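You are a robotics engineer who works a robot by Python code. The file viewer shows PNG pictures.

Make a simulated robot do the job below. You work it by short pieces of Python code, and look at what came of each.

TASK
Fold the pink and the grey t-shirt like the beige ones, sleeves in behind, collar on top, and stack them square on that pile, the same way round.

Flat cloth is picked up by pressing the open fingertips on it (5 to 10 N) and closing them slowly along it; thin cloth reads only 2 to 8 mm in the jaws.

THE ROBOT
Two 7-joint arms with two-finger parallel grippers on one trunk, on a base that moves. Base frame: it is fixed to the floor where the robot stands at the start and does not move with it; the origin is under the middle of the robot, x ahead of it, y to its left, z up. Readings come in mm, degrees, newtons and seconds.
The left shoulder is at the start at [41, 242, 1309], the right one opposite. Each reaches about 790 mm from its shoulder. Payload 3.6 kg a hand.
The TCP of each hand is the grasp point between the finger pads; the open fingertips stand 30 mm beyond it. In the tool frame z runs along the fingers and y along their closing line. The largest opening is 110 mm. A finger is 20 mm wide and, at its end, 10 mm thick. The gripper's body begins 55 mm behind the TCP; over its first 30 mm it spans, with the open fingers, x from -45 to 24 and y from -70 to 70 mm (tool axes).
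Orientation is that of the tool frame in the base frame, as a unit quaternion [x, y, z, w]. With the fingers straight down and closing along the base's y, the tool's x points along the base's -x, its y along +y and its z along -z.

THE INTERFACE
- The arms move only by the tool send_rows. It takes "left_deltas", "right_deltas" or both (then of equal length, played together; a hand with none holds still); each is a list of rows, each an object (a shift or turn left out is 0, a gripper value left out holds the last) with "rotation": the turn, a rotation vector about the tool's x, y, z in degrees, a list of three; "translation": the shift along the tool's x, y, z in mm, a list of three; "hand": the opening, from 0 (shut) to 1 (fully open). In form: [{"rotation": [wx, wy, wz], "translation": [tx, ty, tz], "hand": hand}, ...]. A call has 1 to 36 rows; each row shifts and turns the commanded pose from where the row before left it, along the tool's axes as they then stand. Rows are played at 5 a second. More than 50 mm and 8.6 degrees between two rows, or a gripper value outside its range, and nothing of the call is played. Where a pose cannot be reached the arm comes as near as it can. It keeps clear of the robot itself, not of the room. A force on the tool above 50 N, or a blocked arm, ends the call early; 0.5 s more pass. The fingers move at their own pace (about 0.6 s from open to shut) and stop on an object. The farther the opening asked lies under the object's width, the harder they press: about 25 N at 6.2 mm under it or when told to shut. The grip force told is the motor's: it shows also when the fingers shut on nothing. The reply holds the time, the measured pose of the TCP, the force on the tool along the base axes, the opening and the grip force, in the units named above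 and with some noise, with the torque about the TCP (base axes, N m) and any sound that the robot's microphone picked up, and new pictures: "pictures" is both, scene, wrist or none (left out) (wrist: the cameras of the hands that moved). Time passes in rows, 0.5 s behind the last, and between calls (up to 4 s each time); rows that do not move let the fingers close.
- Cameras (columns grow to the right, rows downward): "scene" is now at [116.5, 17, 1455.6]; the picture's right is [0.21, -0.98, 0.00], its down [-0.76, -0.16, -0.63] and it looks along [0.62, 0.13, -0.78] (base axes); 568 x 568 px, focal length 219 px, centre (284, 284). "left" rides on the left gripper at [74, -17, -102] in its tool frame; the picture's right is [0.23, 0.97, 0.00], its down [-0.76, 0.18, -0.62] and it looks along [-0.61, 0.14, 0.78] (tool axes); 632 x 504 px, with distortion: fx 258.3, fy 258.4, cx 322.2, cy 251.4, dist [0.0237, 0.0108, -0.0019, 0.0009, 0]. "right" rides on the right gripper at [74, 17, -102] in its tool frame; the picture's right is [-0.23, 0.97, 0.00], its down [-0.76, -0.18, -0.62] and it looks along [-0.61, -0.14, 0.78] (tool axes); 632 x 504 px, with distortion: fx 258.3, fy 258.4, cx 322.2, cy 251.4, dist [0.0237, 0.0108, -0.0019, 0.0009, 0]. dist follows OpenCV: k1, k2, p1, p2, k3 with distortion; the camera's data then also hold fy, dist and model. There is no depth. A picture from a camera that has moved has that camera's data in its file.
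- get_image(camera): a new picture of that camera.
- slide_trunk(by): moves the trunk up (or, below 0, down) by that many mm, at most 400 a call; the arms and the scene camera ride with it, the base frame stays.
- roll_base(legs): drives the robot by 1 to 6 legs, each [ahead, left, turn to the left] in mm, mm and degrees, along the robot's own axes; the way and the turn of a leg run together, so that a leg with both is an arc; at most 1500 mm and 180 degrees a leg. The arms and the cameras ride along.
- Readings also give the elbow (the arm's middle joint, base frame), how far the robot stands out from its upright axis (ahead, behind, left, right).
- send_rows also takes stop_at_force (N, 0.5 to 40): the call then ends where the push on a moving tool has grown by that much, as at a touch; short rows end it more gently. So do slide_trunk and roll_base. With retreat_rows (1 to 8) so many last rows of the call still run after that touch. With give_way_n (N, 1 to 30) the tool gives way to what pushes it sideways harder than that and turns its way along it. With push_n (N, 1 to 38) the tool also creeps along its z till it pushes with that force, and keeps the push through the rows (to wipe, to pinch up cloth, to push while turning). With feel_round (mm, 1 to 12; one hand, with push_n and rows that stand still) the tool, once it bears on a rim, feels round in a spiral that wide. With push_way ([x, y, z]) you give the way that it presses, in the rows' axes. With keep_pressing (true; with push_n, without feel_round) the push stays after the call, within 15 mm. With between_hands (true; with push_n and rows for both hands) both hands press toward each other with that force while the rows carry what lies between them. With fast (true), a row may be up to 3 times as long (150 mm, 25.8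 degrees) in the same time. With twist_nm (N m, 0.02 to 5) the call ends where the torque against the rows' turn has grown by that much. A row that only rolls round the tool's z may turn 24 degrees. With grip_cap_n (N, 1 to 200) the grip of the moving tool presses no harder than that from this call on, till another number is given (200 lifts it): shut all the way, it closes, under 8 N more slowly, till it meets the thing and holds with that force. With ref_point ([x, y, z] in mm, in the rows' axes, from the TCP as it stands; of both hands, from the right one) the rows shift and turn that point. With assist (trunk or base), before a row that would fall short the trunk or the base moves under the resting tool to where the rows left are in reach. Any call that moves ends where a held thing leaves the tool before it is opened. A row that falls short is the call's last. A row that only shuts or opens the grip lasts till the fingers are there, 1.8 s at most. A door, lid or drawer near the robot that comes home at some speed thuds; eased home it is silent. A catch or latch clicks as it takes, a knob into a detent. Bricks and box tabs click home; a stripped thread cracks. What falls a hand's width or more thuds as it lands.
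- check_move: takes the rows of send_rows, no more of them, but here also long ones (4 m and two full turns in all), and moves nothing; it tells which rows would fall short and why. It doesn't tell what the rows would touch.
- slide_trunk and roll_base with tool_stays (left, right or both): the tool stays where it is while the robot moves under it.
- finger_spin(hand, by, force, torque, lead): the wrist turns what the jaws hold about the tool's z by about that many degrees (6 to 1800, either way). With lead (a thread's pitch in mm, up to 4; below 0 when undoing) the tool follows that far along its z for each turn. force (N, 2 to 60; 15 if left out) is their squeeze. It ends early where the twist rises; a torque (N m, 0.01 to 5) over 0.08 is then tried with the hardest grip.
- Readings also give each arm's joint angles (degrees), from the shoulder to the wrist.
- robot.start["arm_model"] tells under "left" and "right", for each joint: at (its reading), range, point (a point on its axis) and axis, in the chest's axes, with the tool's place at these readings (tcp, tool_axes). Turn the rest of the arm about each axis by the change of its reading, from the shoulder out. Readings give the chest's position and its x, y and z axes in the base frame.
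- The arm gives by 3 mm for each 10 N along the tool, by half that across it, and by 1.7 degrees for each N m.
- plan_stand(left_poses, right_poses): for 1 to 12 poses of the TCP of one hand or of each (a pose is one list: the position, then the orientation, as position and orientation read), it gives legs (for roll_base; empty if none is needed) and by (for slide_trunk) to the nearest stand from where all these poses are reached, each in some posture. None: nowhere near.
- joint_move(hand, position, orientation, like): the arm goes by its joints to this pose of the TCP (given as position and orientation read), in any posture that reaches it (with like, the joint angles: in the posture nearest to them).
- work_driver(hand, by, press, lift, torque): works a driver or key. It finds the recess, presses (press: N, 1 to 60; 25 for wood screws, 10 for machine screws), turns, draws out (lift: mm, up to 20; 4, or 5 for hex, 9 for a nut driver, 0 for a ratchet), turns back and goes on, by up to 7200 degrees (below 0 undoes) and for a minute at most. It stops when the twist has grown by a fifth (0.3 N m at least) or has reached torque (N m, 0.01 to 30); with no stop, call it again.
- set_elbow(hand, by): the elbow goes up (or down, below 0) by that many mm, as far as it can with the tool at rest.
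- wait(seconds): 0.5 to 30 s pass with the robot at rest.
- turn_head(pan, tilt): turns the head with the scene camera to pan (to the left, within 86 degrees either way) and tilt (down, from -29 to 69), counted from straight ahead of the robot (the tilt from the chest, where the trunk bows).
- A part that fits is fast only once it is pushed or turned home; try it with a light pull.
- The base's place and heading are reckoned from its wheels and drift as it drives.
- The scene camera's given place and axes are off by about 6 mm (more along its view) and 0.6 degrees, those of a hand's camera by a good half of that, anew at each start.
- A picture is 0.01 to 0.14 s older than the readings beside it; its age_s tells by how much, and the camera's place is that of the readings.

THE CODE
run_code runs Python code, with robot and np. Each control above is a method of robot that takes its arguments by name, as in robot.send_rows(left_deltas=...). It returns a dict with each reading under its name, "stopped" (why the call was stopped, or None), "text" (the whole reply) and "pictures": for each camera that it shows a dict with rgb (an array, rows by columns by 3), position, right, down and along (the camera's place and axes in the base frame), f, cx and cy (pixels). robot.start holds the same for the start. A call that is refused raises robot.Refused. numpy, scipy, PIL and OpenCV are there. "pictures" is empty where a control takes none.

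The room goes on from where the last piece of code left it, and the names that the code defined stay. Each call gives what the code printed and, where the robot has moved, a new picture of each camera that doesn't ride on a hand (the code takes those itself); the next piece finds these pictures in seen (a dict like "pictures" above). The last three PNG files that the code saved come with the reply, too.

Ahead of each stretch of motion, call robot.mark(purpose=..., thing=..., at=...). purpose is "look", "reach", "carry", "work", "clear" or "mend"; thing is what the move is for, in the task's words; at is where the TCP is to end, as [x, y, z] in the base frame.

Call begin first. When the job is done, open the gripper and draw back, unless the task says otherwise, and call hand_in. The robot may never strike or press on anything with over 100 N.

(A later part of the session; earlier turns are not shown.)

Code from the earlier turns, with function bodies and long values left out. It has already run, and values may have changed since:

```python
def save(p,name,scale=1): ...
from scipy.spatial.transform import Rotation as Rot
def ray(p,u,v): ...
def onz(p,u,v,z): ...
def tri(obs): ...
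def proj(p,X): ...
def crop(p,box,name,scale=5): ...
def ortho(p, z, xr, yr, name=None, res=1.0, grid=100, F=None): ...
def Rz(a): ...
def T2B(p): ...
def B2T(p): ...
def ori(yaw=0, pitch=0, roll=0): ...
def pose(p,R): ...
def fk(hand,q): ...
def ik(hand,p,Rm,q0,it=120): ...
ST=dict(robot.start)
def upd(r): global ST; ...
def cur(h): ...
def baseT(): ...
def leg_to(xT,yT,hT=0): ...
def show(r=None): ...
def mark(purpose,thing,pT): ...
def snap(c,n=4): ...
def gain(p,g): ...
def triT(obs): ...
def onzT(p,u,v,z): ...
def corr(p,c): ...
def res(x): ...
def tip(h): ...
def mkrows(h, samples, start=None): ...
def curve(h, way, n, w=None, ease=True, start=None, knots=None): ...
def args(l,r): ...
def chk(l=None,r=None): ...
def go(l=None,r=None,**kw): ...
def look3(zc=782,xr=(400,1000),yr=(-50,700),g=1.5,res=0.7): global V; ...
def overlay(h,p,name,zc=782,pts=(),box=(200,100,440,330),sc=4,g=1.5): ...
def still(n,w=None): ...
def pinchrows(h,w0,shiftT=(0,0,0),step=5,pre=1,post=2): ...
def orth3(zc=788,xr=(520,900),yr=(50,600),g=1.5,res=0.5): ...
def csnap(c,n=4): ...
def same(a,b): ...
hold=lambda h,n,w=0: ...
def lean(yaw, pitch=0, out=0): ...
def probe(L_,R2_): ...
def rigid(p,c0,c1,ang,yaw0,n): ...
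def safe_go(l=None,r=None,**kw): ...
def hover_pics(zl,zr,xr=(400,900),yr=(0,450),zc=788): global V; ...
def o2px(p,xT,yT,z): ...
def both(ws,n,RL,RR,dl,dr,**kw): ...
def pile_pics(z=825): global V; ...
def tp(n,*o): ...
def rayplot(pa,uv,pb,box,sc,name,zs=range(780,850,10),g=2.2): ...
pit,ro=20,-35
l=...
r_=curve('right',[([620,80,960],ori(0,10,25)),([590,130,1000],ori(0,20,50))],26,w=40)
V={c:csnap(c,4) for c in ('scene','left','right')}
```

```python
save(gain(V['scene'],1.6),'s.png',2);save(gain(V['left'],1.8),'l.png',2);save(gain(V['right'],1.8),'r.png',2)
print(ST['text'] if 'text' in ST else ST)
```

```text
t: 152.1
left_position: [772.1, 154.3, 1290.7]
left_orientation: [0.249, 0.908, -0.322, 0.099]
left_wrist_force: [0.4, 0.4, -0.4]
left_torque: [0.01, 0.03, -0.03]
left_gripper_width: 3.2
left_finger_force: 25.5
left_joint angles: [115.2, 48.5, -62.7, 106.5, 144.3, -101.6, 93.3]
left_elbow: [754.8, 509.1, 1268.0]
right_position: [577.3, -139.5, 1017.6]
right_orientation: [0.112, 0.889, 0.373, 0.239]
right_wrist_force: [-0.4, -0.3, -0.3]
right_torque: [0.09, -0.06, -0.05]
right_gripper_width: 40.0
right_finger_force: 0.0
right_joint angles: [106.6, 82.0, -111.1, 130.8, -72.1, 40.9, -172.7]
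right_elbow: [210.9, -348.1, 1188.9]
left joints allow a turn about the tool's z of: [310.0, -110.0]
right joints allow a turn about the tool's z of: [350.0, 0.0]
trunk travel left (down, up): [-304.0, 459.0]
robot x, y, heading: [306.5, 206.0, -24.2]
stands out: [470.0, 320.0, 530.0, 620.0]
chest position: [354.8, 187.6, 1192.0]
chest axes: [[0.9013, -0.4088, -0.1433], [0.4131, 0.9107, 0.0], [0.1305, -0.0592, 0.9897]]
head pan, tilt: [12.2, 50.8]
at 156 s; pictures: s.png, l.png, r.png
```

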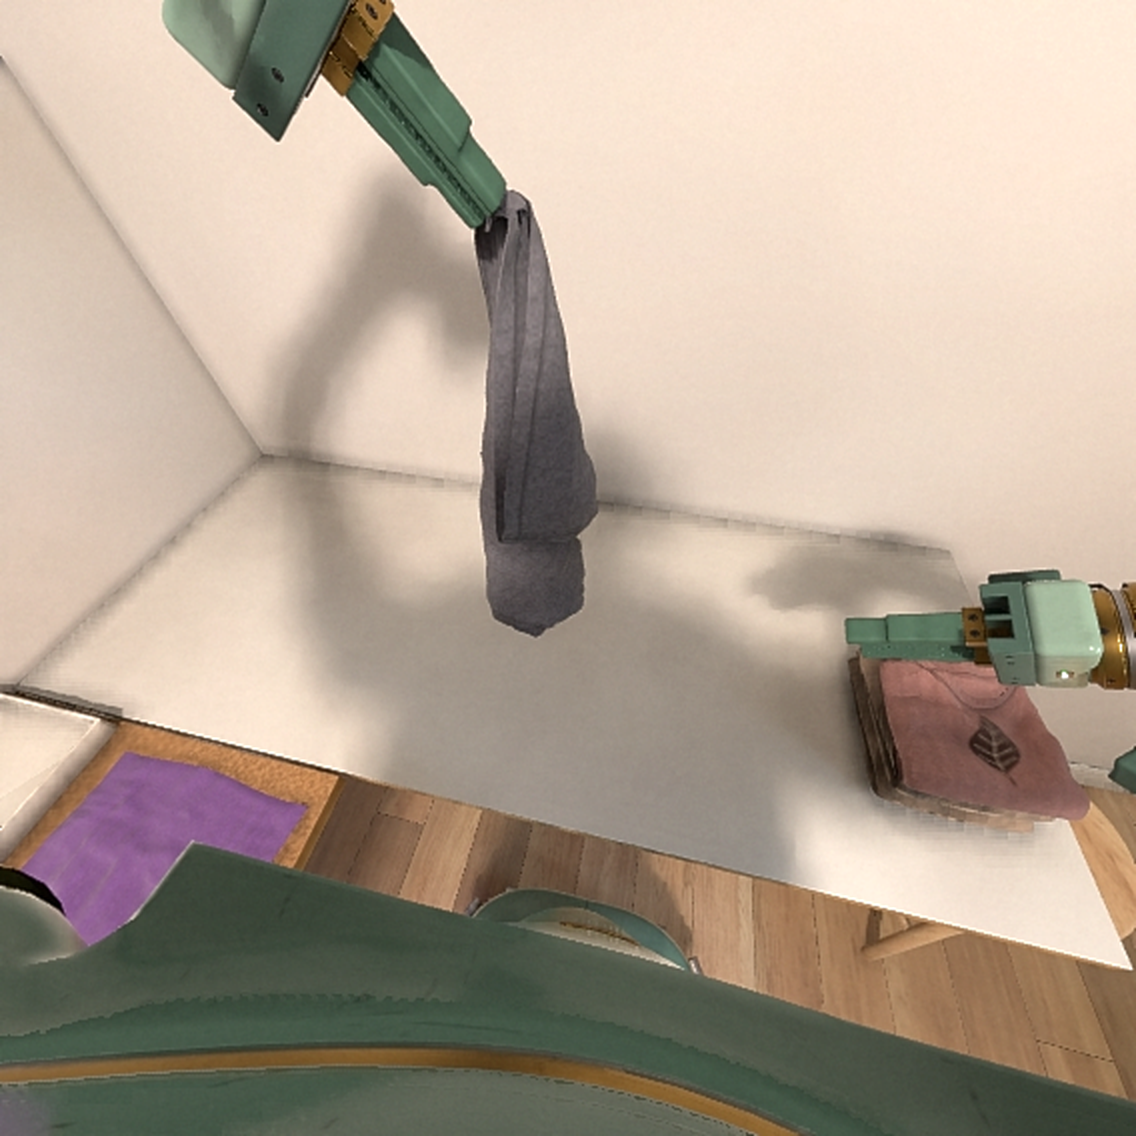

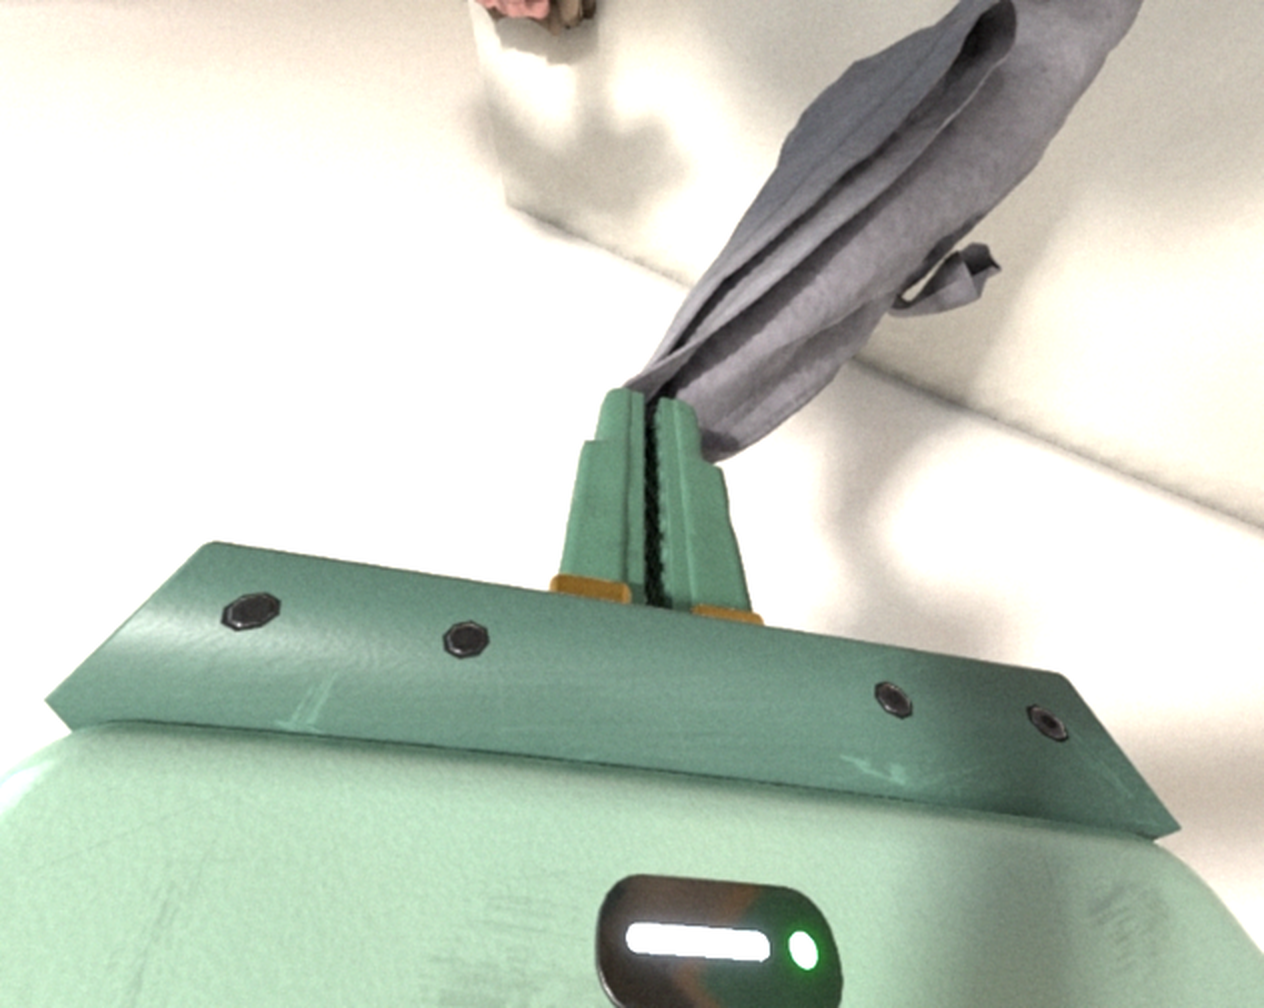

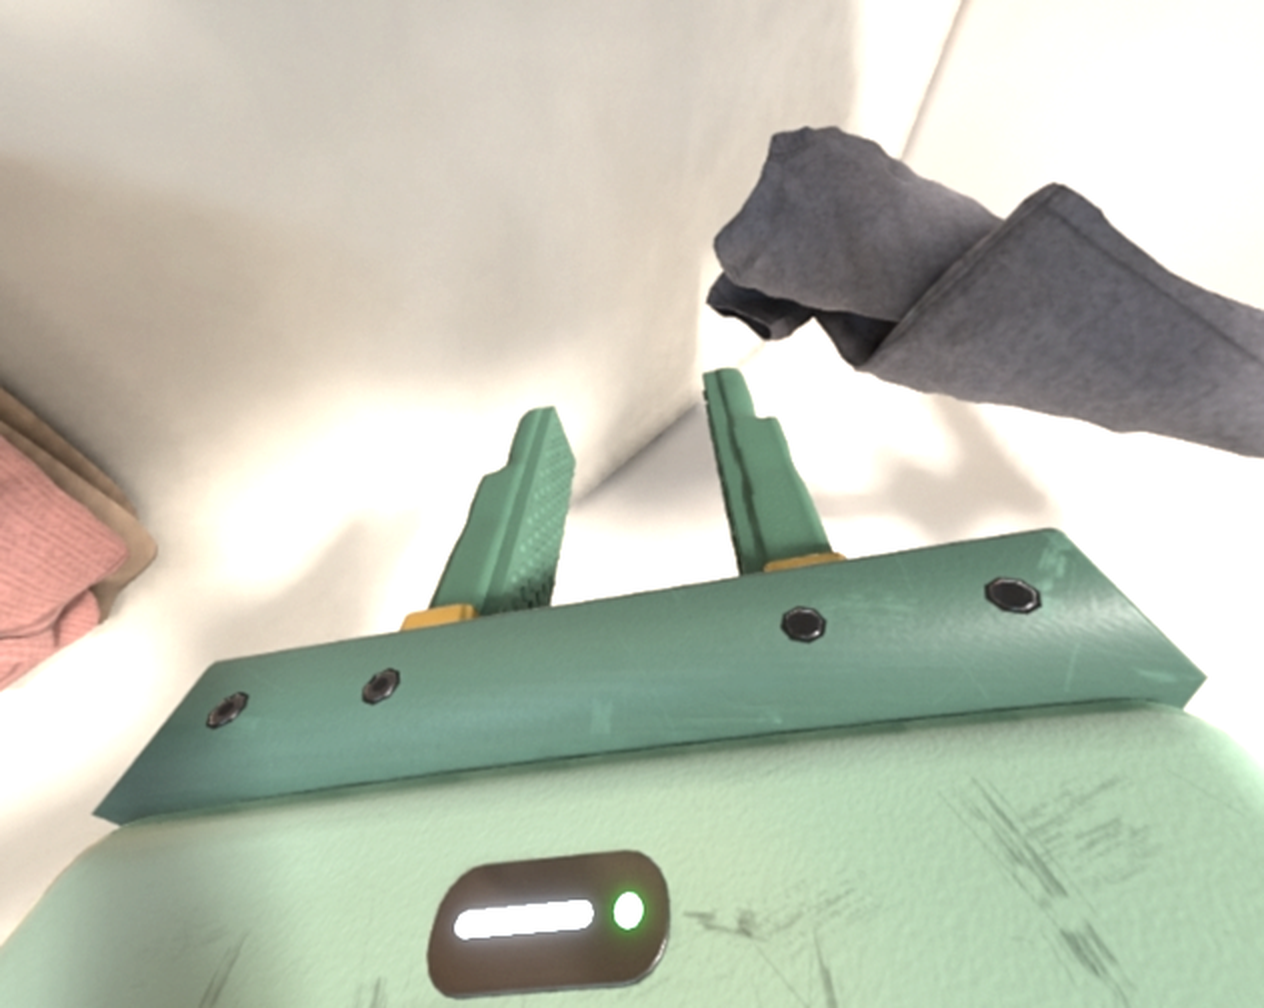

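```python
crop(gain(V['scene'],2.4),(225,200,315,330),'s.png',10);crop(gain(V['right'],2.4),(410,50,632,240),'r.png',6);crop(gain(V['left'],2.0),(380,0,580,180),'l.png',6)
for c in V: print(c,B2T(V[c]['position']).round(0))
```

```text
scene [ 349.  332. 1335.]
left [ 545.  497. 1350.]
right [ 492.   43. 1066.]
at 156 s; pictures: s.png, r.png, l.png
```

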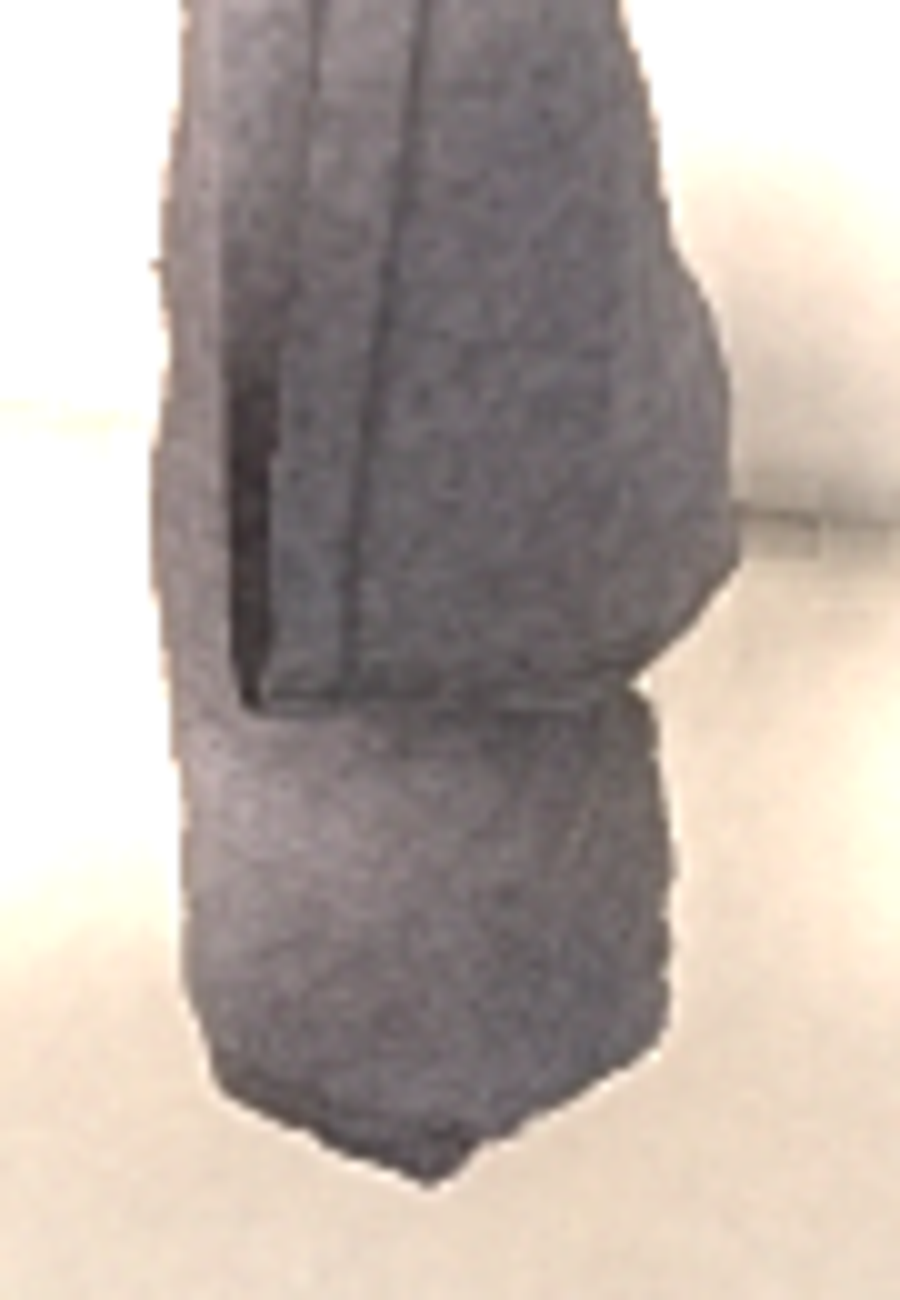

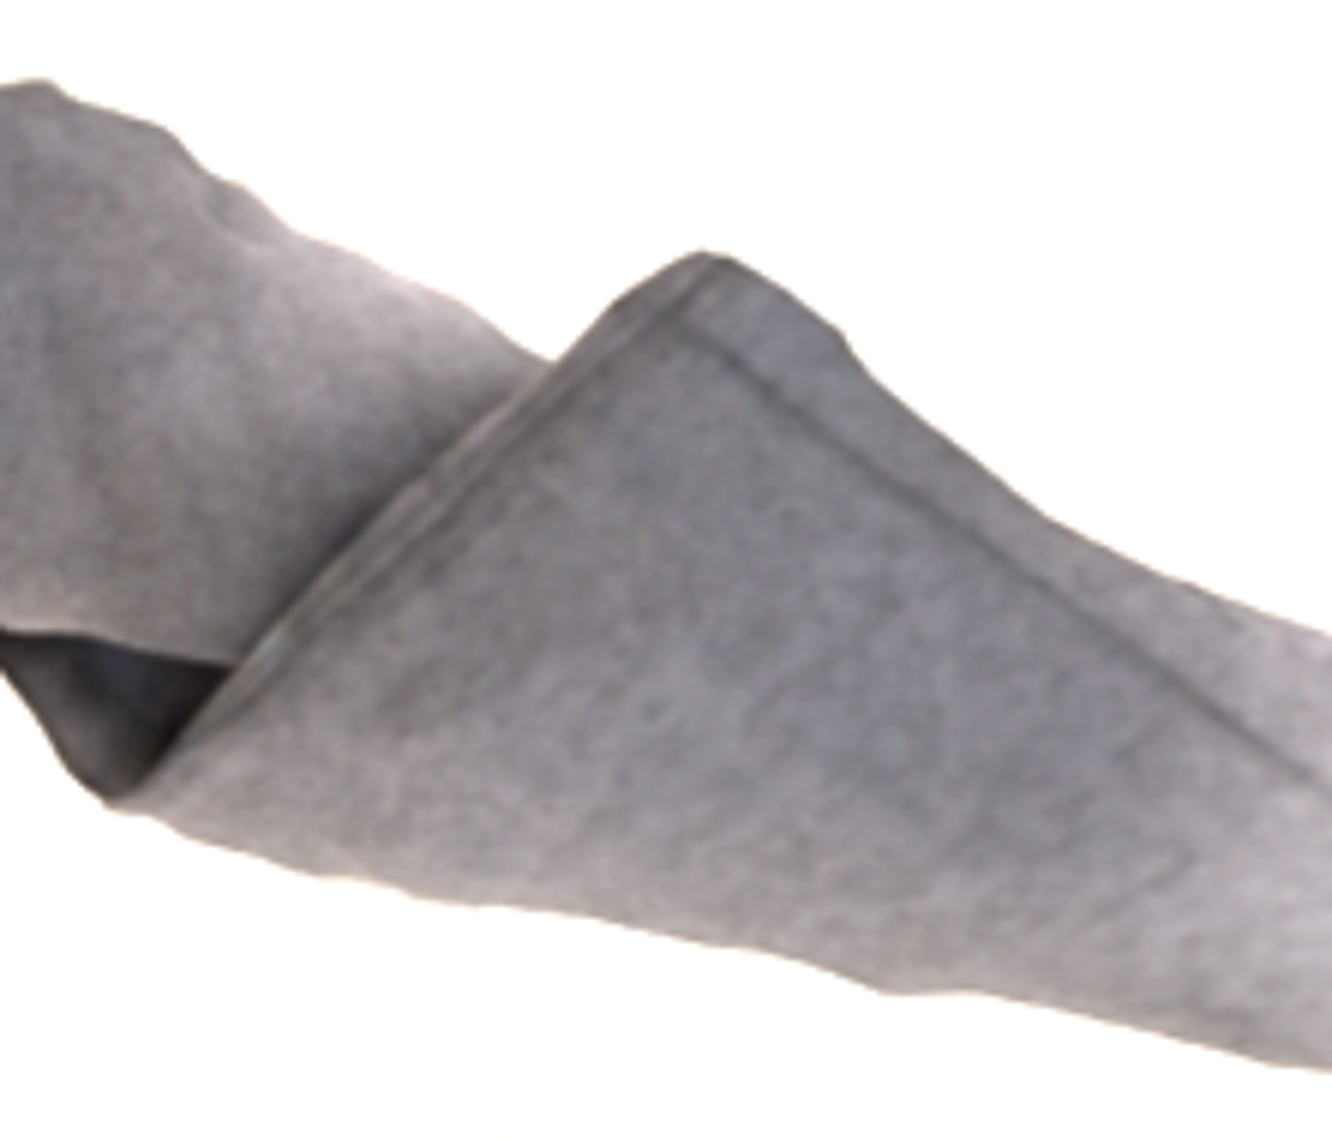

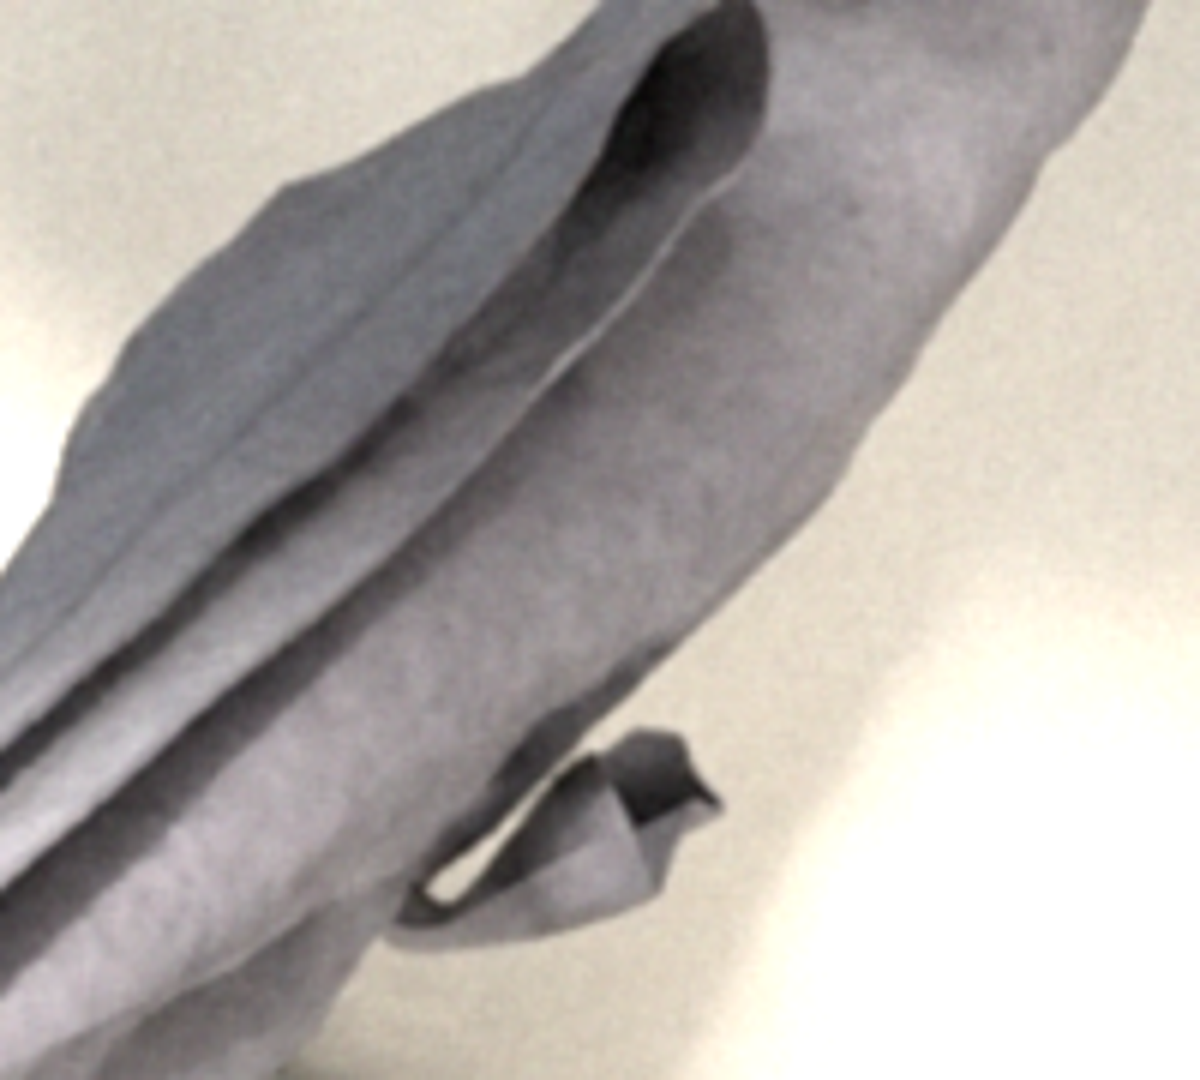

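```python
S=lambda u,v:(V['scene'],225+u/10-.5,200+v/10-.5)
Rr=lambda u,v:(V['right'],410+u/6-.5,50+v/6-.5)
Ll=lambda u,v:(V['left'],380+u/6-.5,v/6-.5)
print('C',triT([S(258,708),Rr(705,252),Ll(745,-3)]),triT([S(258,708),Rr(705,252)]))
print('stitch',triT([S(345,692),Rr(675,322)]))
print('seam end',triT([S(738,565),Rr(110,800),Ll(285,185)]))
def closest(a,poly):
    # point on ray a whose projection is nearest to polyline in another picture
    p,u,v=a;best=None
    P=np.array([[q[1],q[2]] for q in poly]);pb=poly[0][0]
    dense=np.vstack([np.linspace(P[i],P[i+1],60) for i in range(len(P)-1)])
    for z in np.arange(800,1290,0.5):
        X=onz(p,u,v,z);uv=proj(pb,X)[0][0];d=np.linalg.norm(dense-uv,axis=1).min()
        if best is None or d<best[0]: best=(d,B2T(X).round(0))
    return best
st_r=[Rr(675,322),Rr(850,450),Rr(1050,590),Rr(1332,795)]
for uv in [(347,600),(358,480),(378,330),(400,180),(420,10)]: print('stitch',closest(S(*uv),st_r))
he_r=[Rr(705,252),Rr(740,260),Rr(840,335),Rr(865,375),Rr(1040,510),Rr(1180,580),Rr(1332,635)]
for uv in [(268,680),(272,600),(275,460),(290,300),(310,150)]: print('hem1',closest(S(*uv),he_r))
h2_l=[Ll(745,0),Ll(768,50),Ll(760,130),Ll(690,210),Ll(600,330),Ll(480,470),Ll(330,610),Ll(0,890)]
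for uv in [(235,660),(230,560),(225,400),(220,200),(218,20)]: print('hem2',closest(S(*uv),h2_l))
h1_l=[Ll(735,0),Ll(660,45),Ll(615,115),Ll(560,215),Ll(460,330),Ll(350,440),Ll(150,610),Ll(0,750)]
for uv in [(268,680),(272,600),(275,460),(290,300),(310,150)]: print('hem1 L',closest(S(*uv),h1_l))
se_r=[Rr(705,252),Rr(615,300),Rr(420,480),Rr(240,665),Rr(110,800)]
for uv in [(340,715),(450,715),(590,705),(680,630)]: print('seam',closest(S(*uv),se_r))
print('bottom',triT([S(430,1188),(V['right'],715/2,243/2)]))
```

```text
C (array([ 599.7,  445. , 1043.5]), [1.2, 0.5, 1.1]) (array([ 600.3,  446.5, 1043. ]), [0.2, 0.2])
stitch (array([ 606.2,  431.2, 1045.3]), [1.2, 1.2])
seam end (array([ 669.4,  366. , 1004.6]), [16.9, 24.0, 34.4])
stitch (np.float64(0.3418338372280211), array([ 612.,  431., 1061.]))
stitch (np.float64(0.33826293390252693), array([ 619.,  429., 1084.]))
stitch (np.float64(0.41292310387212305), array([ 626.,  425., 1111.]))
stitch (np.float64(0.40489970116960333), array([ 633.,  421., 1135.]))
stitch (np.float64(0.33491039701225944), array([ 641.,  418., 1159.]))
hem1 (np.float64(0.18976017092062758), array([ 600.,  444., 1051.]))
hem1 (np.float64(0.007537435907150144), array([ 605.,  442., 1066.]))
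hem1 (np.float64(0.3233982858002114), array([ 615.,  442., 1089.]))
hem1 (np.float64(0.254296662486799), array([ 624.,  439., 1116.]))
hem1 (np.float64(0.2929183066891336), array([ 627.,  433., 1143.]))
hem2 (np.float64(0.029584308044479448), array([ 604.,  451., 1050.]))
hem2 (np.float64(0.16790174821464393), array([ 613.,  453., 1066.]))
hem2 (np.float64(0.3304942989869919), array([ 621.,  452., 1096.]))
hem2 (np.float64(0.25050409886094177), array([ 628.,  450., 1131.]))
hem2 (np.float64(0.5234389240702016), array([ 632.,  447., 1160.]))
hem1 L (np.float64(0.09810845778843472), array([ 599.,  443., 1052.]))
hem1 L (np.float64(0.05145116641828615), array([ 602.,  441., 1070.]))
hem1 L (np.float64(0.15438151127521807), array([ 613.,  441., 1091.]))
hem1 L (np.float64(0.11211492777114562), array([ 622.,  438., 1118.]))
hem1 L (np.float64(0.08966984333984718), array([ 628.,  434., 1142.]))
seam (np.float64(0.08513973976131374), array([ 609.,  434., 1034.]))
seam (np.float64(0.08032956436820206), array([ 616.,  415., 1031.]))
seam (np.float64(0.26362547367755884), array([ 629.,  391., 1024.]))
seam (np.float64(0.2686821449744613), array([ 664.,  379., 1013.]))
bottom (array([660.8, 432.5, 830.4]), [30.3, 30.3])
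at 156 s; pictures: none, as the robot has not moved
```

```python
def path_q(h,rows,q0=None):
    cp=np.array(ST['chest position']);CA=np.array(ST['chest axes'])
    q=np.array(ST[h+'_joint angles']) if q0 is None else q0;worst=0
    for r in rows:
        pb=T2B(r[0])-r[1].apply([0,0,30])
        q,e=ik(h,CA@(pb-cp),CA@r[1].as_matrix(),q);worst=max(worst,e)
    pts=fk(h,q)[2];P=[B2T(cp+CA.T@pts[i]).round(0) for i in (3,5)]
    return q.round(0),round(worst,1),P
def Rfrom(zT,xT):
    z=T2B(np.array(zT,float));z/=np.linalg.norm(z);x=T2B(np.array(xT,float));x-=z*(x@z);x/=np.linalg.norm(x)
    return Rot.from_matrix(np.stack([x,np.cross(z,x),z],1))
pL,RL=tip('left');C0=np.array([600,445,1043.]);s0=np.array([0.45,-0.83,-0.33]);h0=np.array([0.31,-0.08,0.95])
for psi,pos in [(60,(730,280,1270)),(75,(730,300,1270)),(90,(730,330,1270)),(90,(700,380,1270)),(105,(700,380,1270))]:
    pos=np.array(pos,float);Q=Rz(psi)
    l=curve('left',[(pos,Q*RL)],16)
    C=pos+Q.apply(C0-pL);s=Q.apply(s0);hh=Q.apply(h0)
    out=[path_q('left',l)]
    for dh in (0,25):
        Rg=Rfrom(Rz(dh).apply(s),hh)
        r=curve('right',[(C-50*Rz(dh).apply(s),Rg),(C+20*s,Rg)],20)
        out.append(path_q('right',r))
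    print(psi,pos,C.round(0));[print('   ',o) for o in out]
```

```text
60 [ 730.  280. 1270.] [ 698.  240. 1045.]
    (array([ 137.,    7.,  -92.,   83.,  123., -104.,  163.]), np.float64(0.5), [array([ 513.,  564., 1386.]), array([ 591.,  291., 1440.])])
    (array([ -12.,  -20.,   -6.,  141., -161.,   48.,  -69.]), np.float64(128.6), [array([194., 184., 905.]), array([ 452.,  130., 1023.])])
    (array([  57.,   49.,  -53.,  130., -161.,   65.,   20.]), np.float64(70.4), [array([ 443., -147., 1056.]), array([ 567.,  101., 1140.])])
75 [ 730.  300. 1270.] [ 710.  253. 1045.]
    (array([ 151.,    1., -111.,   80.,  135.,  -96.,  169.]), np.float64(0.3), [array([ 465.,  534., 1433.]), array([ 593.,  274., 1440.])])
    (array([   3.,  -20.,   -5.,  126., -161.,   51.,  -71.]), np.float64(106.4), [array([269., 183., 896.]), array([ 530.,  150., 1015.])])
    (array([  42.,   37.,  -40.,  127., -161.,   61.,   -1.]), np.float64(13.5), [array([ 429., -100.,  987.]), array([ 576.,  115., 1113.])])
90 [ 730.  330. 1270.] [ 723.  279. 1045.]
    (array([ 163.,   -8., -131.,   76.,  152.,  -89.,  169.]), np.float64(0.4), [array([ 416.,  489., 1457.]), array([ 604.,  269., 1440.])])
    (array([  72.,   42.,  -69.,  122., -161.,   61.,   20.]), np.float64(62.3), [array([ 494., -116., 1089.]), array([ 597.,  148., 1143.])])
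    (array([  78.,   47.,  -81.,  117., -148.,   29.,   24.]), np.float64(0.5), [array([ 485., -137., 1114.]), array([ 615.,  121., 1111.])])
90 [ 700.  380. 1270.] [ 693.  329. 1045.]
    (array([ 167.,    2., -130.,   89.,  149.,  -87.,  169.]), np.float64(9.3), [array([ 399.,  542., 1474.]), array([ 583.,  321., 1444.])])
    (array([ 144.,   -4., -137.,  123., -161.,   63.,  107.]), np.float64(62.6), [array([ 497.,  116., 1397.]), array([ 533.,  280., 1161.])])
    (array([  72.,   39.,  -75.,  122., -161.,   43.,   26.]), np.float64(0.5), [array([ 500., -103., 1080.]), array([ 586.,  171., 1112.])])
105 [ 700.  380. 1270.] [ 706.  329. 1045.]
    (array([ 167.,   -8., -139.,   79.,  161.,  -90.,  169.]), np.float64(31.7), [array([ 400.,  492., 1467.]), array([ 615.,  300., 1443.])])
    (array([  56.,   31.,  -55.,  120., -161.,   58.,   -0.]), np.float64(23.5), [array([ 483.,  -66., 1012.]), array([ 591.,  181., 1117.])])
    (array([ 108.,   37., -117.,  110.,  -52.,   -4.,  -41.]), np.float64(0.5), [array([ 529.,  -93., 1221.]), array([ 643.,  149., 1111.])])
at 156 s; pictures: none, as the robot has not moved
```

```python
def dirv(hd,el): return np.array([np.cos(np.radians(hd))*np.cos(np.radians(el)),np.sin(np.radians(hd))*np.cos(np.radians(el)),np.sin(np.radians(el))])
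for x in (660,730):
  for y in (100,170,240,310):
    row=[]
    for hd in (0,15,30,45,60):
        d=dirv(hd,-22);Rg=Rfrom(d,(0,0,1));P=np.array([x,y,1045.])
        t=probe(None,[(P-60*d,Rg),(P+20*d,Rg)])
        row.append('ok' if 'every row' in t else '--')
    print('R',x,y,row)
for x in (680,740):
  for y in (170,240,310,380):
    row=[]
    for psi in (45,60,75,90,105):
        t=probe([((x,y,1270),Rz(psi)*RL)],None)
        row.append('ok' if 'every row' in t else '--')
    print('L',x,y,row)
```

```text
R 660 100 ['--', '--', '--', 'ok', 'ok']
R 660 170 ['--', '--', '--', '--', 'ok']
R 660 240 ['--', '--', '--', '--', 'ok']
R 660 310 ['--', '--', '--', '--', 'ok']
R 730 100 ['--', '--', 'ok', 'ok', 'ok']
R 730 170 ['--', '--', 'ok', 'ok', 'ok']
R 730 240 ['--', '--', 'ok', 'ok', 'ok']
R 730 310 ['--', '--', 'ok', 'ok', 'ok']
L 680 170 ['ok', 'ok', 'ok', '--', '--']
L 680 240 ['ok', 'ok', 'ok', '--', '--']
L 680 310 ['ok', 'ok', 'ok', 'ok', '--']
L 680 380 ['ok', 'ok', 'ok', '--', '--']
L 740 170 ['ok', 'ok', '--', '--', '--']
L 740 240 ['ok', 'ok', 'ok', 'ok', '--']
L 740 310 ['ok', 'ok', 'ok', 'ok', '--']
L 740 380 ['ok', 'ok', 'ok', 'ok', 'ok']
at 156 s; pictures: scene
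```

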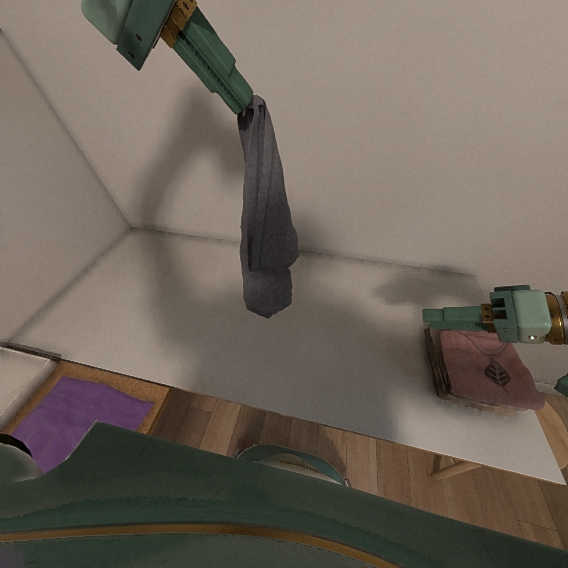

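```python
pos=np.array([745,345,1270.]);Q=Rz(88)
C=pos+Q.apply(C0-pL);print(C)
l=curve('left',[(pos,Q*RL)],20)
d=dirv(48,-20);Rg=Rfrom(d,(0,0,1))
pre=C-105*dirv(42,-20)
r=curve('right',[(pre,Rg)],20,w=(40,50))
chk(l,r);print(path_q('left',l),path_q('right',r))
mark('reach','grey t-shirt',pre)
res=safe_go(l,r)
if res:
    upd(robot.wait(seconds=1.5))
    V={c:csnap(c,3) for c in ('scene','left','right')}
    save(gain(V['scene'],1.8),'s.png',2);save(gain(V['left'],1.8),'l.png',2);save(gain(V['right'],1.8),'r.png',2)
```

```text
[ 736.08992534  294.42150807 1045.49055953]
left_deltas 20 max step 9.4 5.6
right_deltas 20 max step 8.7 8.3
every row is in reach
(array([ 159.,   -3., -127.,   77.,  146.,  -90.,  169.]), np.float64(0.5), [array([ 435.,  514., 1451.]), array([ 617.,  289., 1440.])]) (array([ 135.,   53., -141.,  140.,   -4.,  -32.,  -58.]), np.float64(0.5), [array([ 439., -165., 1294.]), array([ 524.,   75., 1156.])])
stopped: None
left joints allow a turn about the tool's z of: [360.0, -20.0] | right joints allow a turn about the tool's z of: [320.0, -120.0]
left [ 728.4  337.5 1292.9] z [ 0.58  0.25 -0.77] y [-0.81  0.23 -0.54] F [-0.8 -0.2 -0.7] w 3.2 g 24.9 q [ 156   -1 -122   77  143  -96  173] el [ 449.  525. 1442.]
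right [ 643.5  207.5 1091.6] z [ 0.63  0.7  -0.34] y [ 0.74 -0.67 -0.  ] F [ 0.1 -0.3  0.3] w 49.0 g 0.1 q [ 127   58 -130  140   10  -32  -75] el [ 434. -180. 1260.]
t 160.6 base [196. 313.] -0.2 chest [ 249.  316. 1190.] bow 8.3 [-304.0, 459.0]
at 162 s; pictures: scene, s.png, l.png, r.png
```

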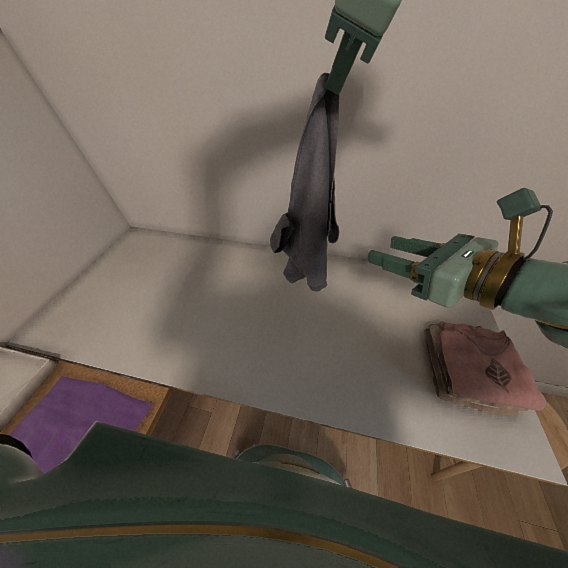

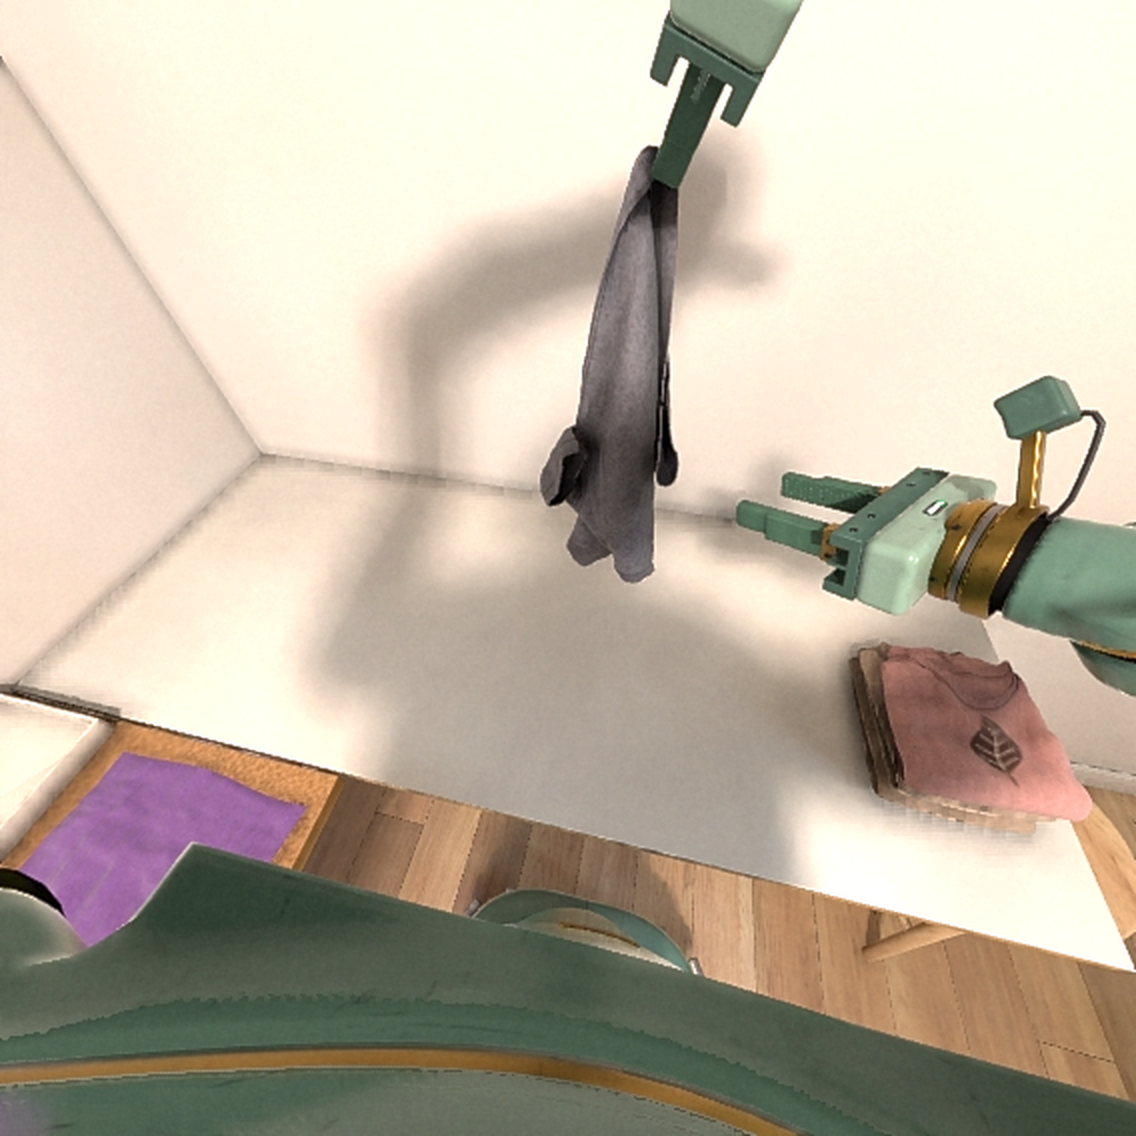

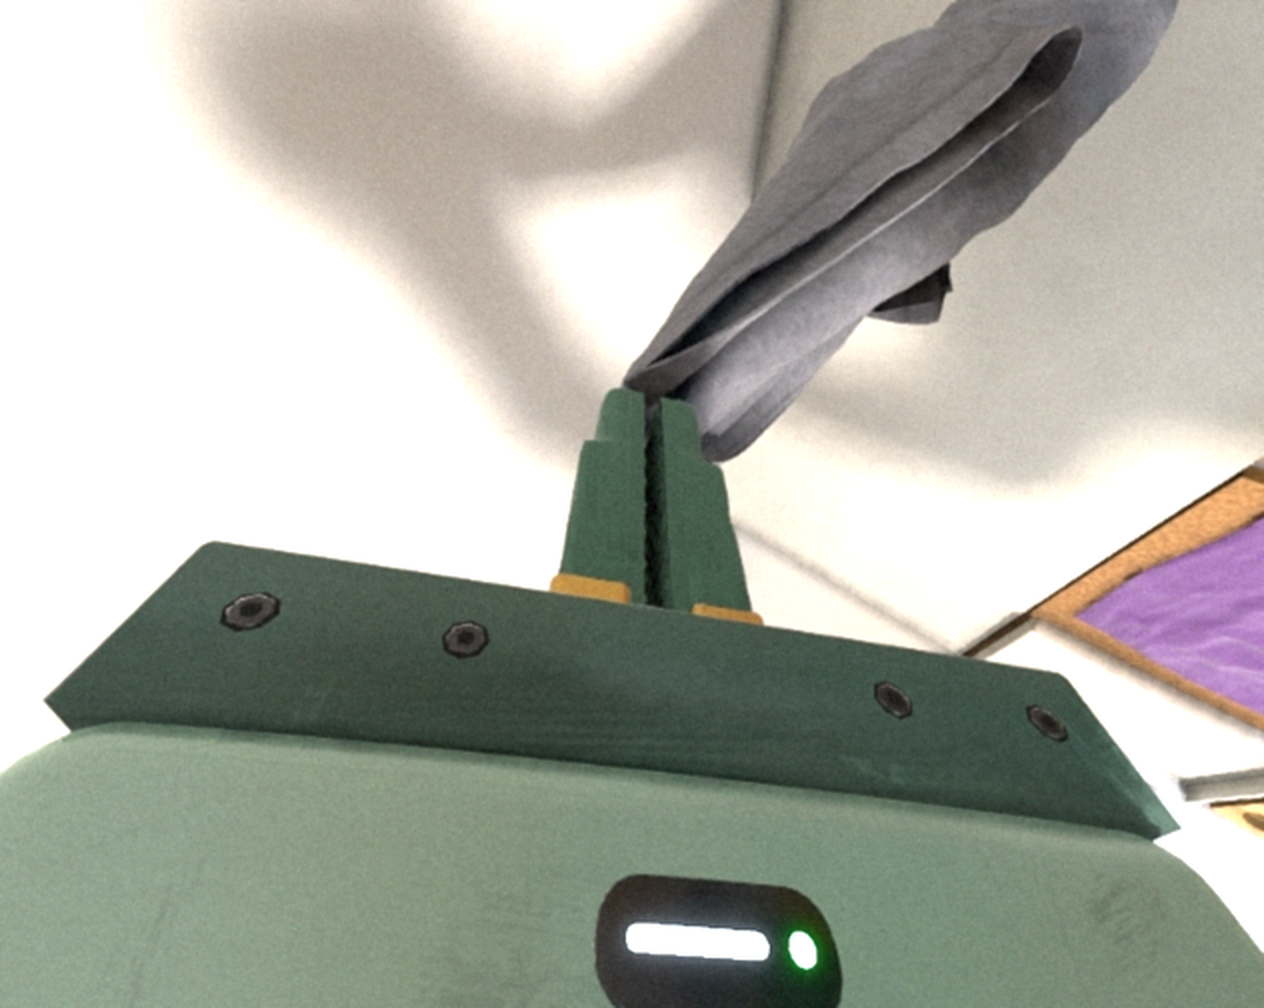

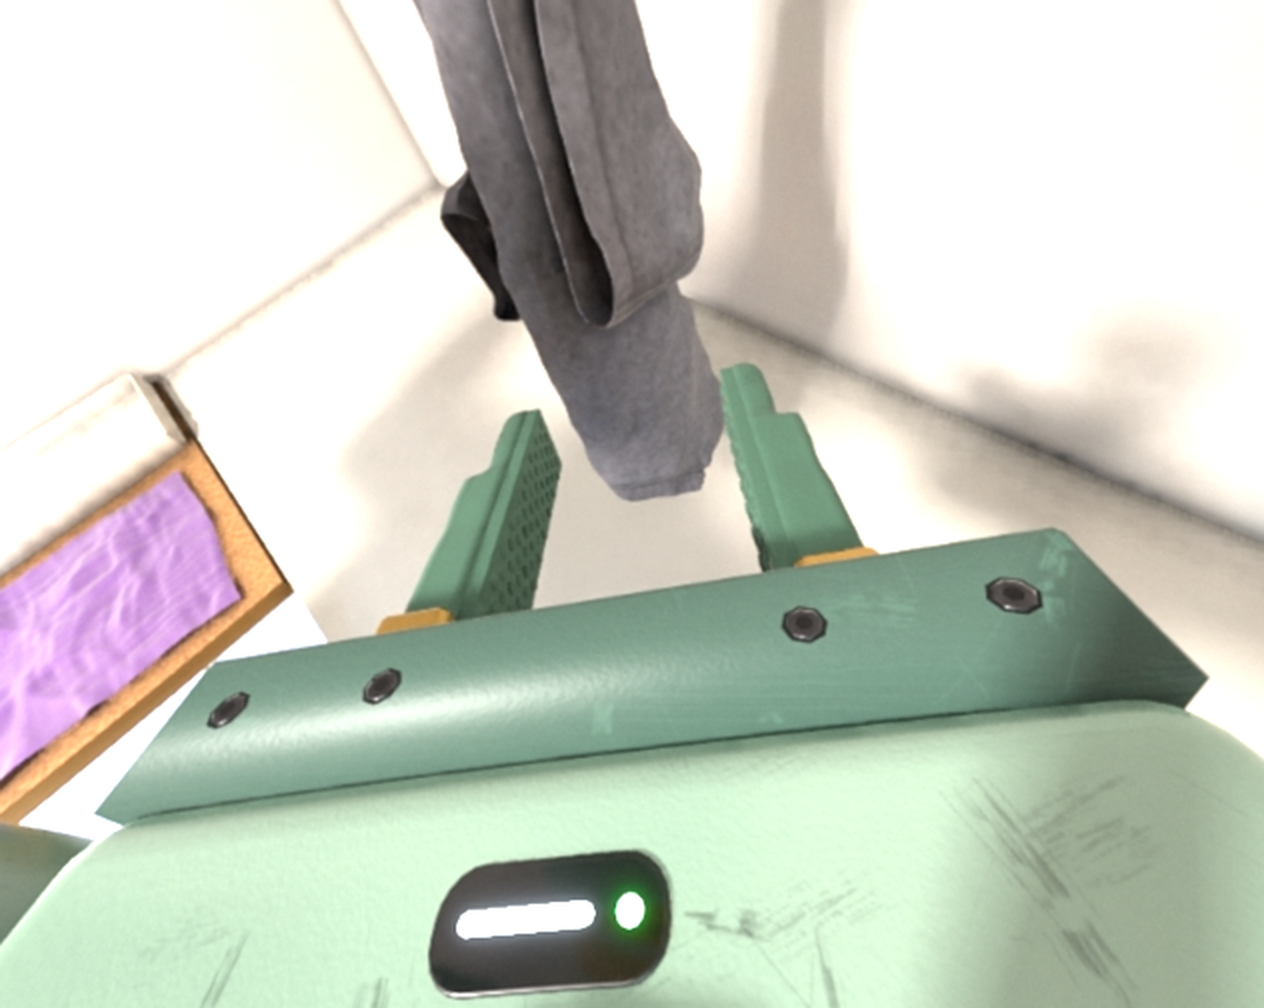

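```python
V0=V
V={c:csnap(c,3) for c in ('scene','left','right')}
for c in V: print(c,np.abs(V[c]['rgb'].astype(float)-V0[c]['rgb']).mean())
crop(gain(V['scene'],2.6),(290,160,370,260),'s.png',10);crop(gain(V['right'],2.4),(220,0,400,200),'r.png',5);crop(gain(V['left'],2.2),(400,0,600,160),'l.png',6)
```

```text
scene 0.9608584606228923
left 4.704375544169848
right 3.920429810461456
at 162 s; pictures: s.png, r.png, l.png
```

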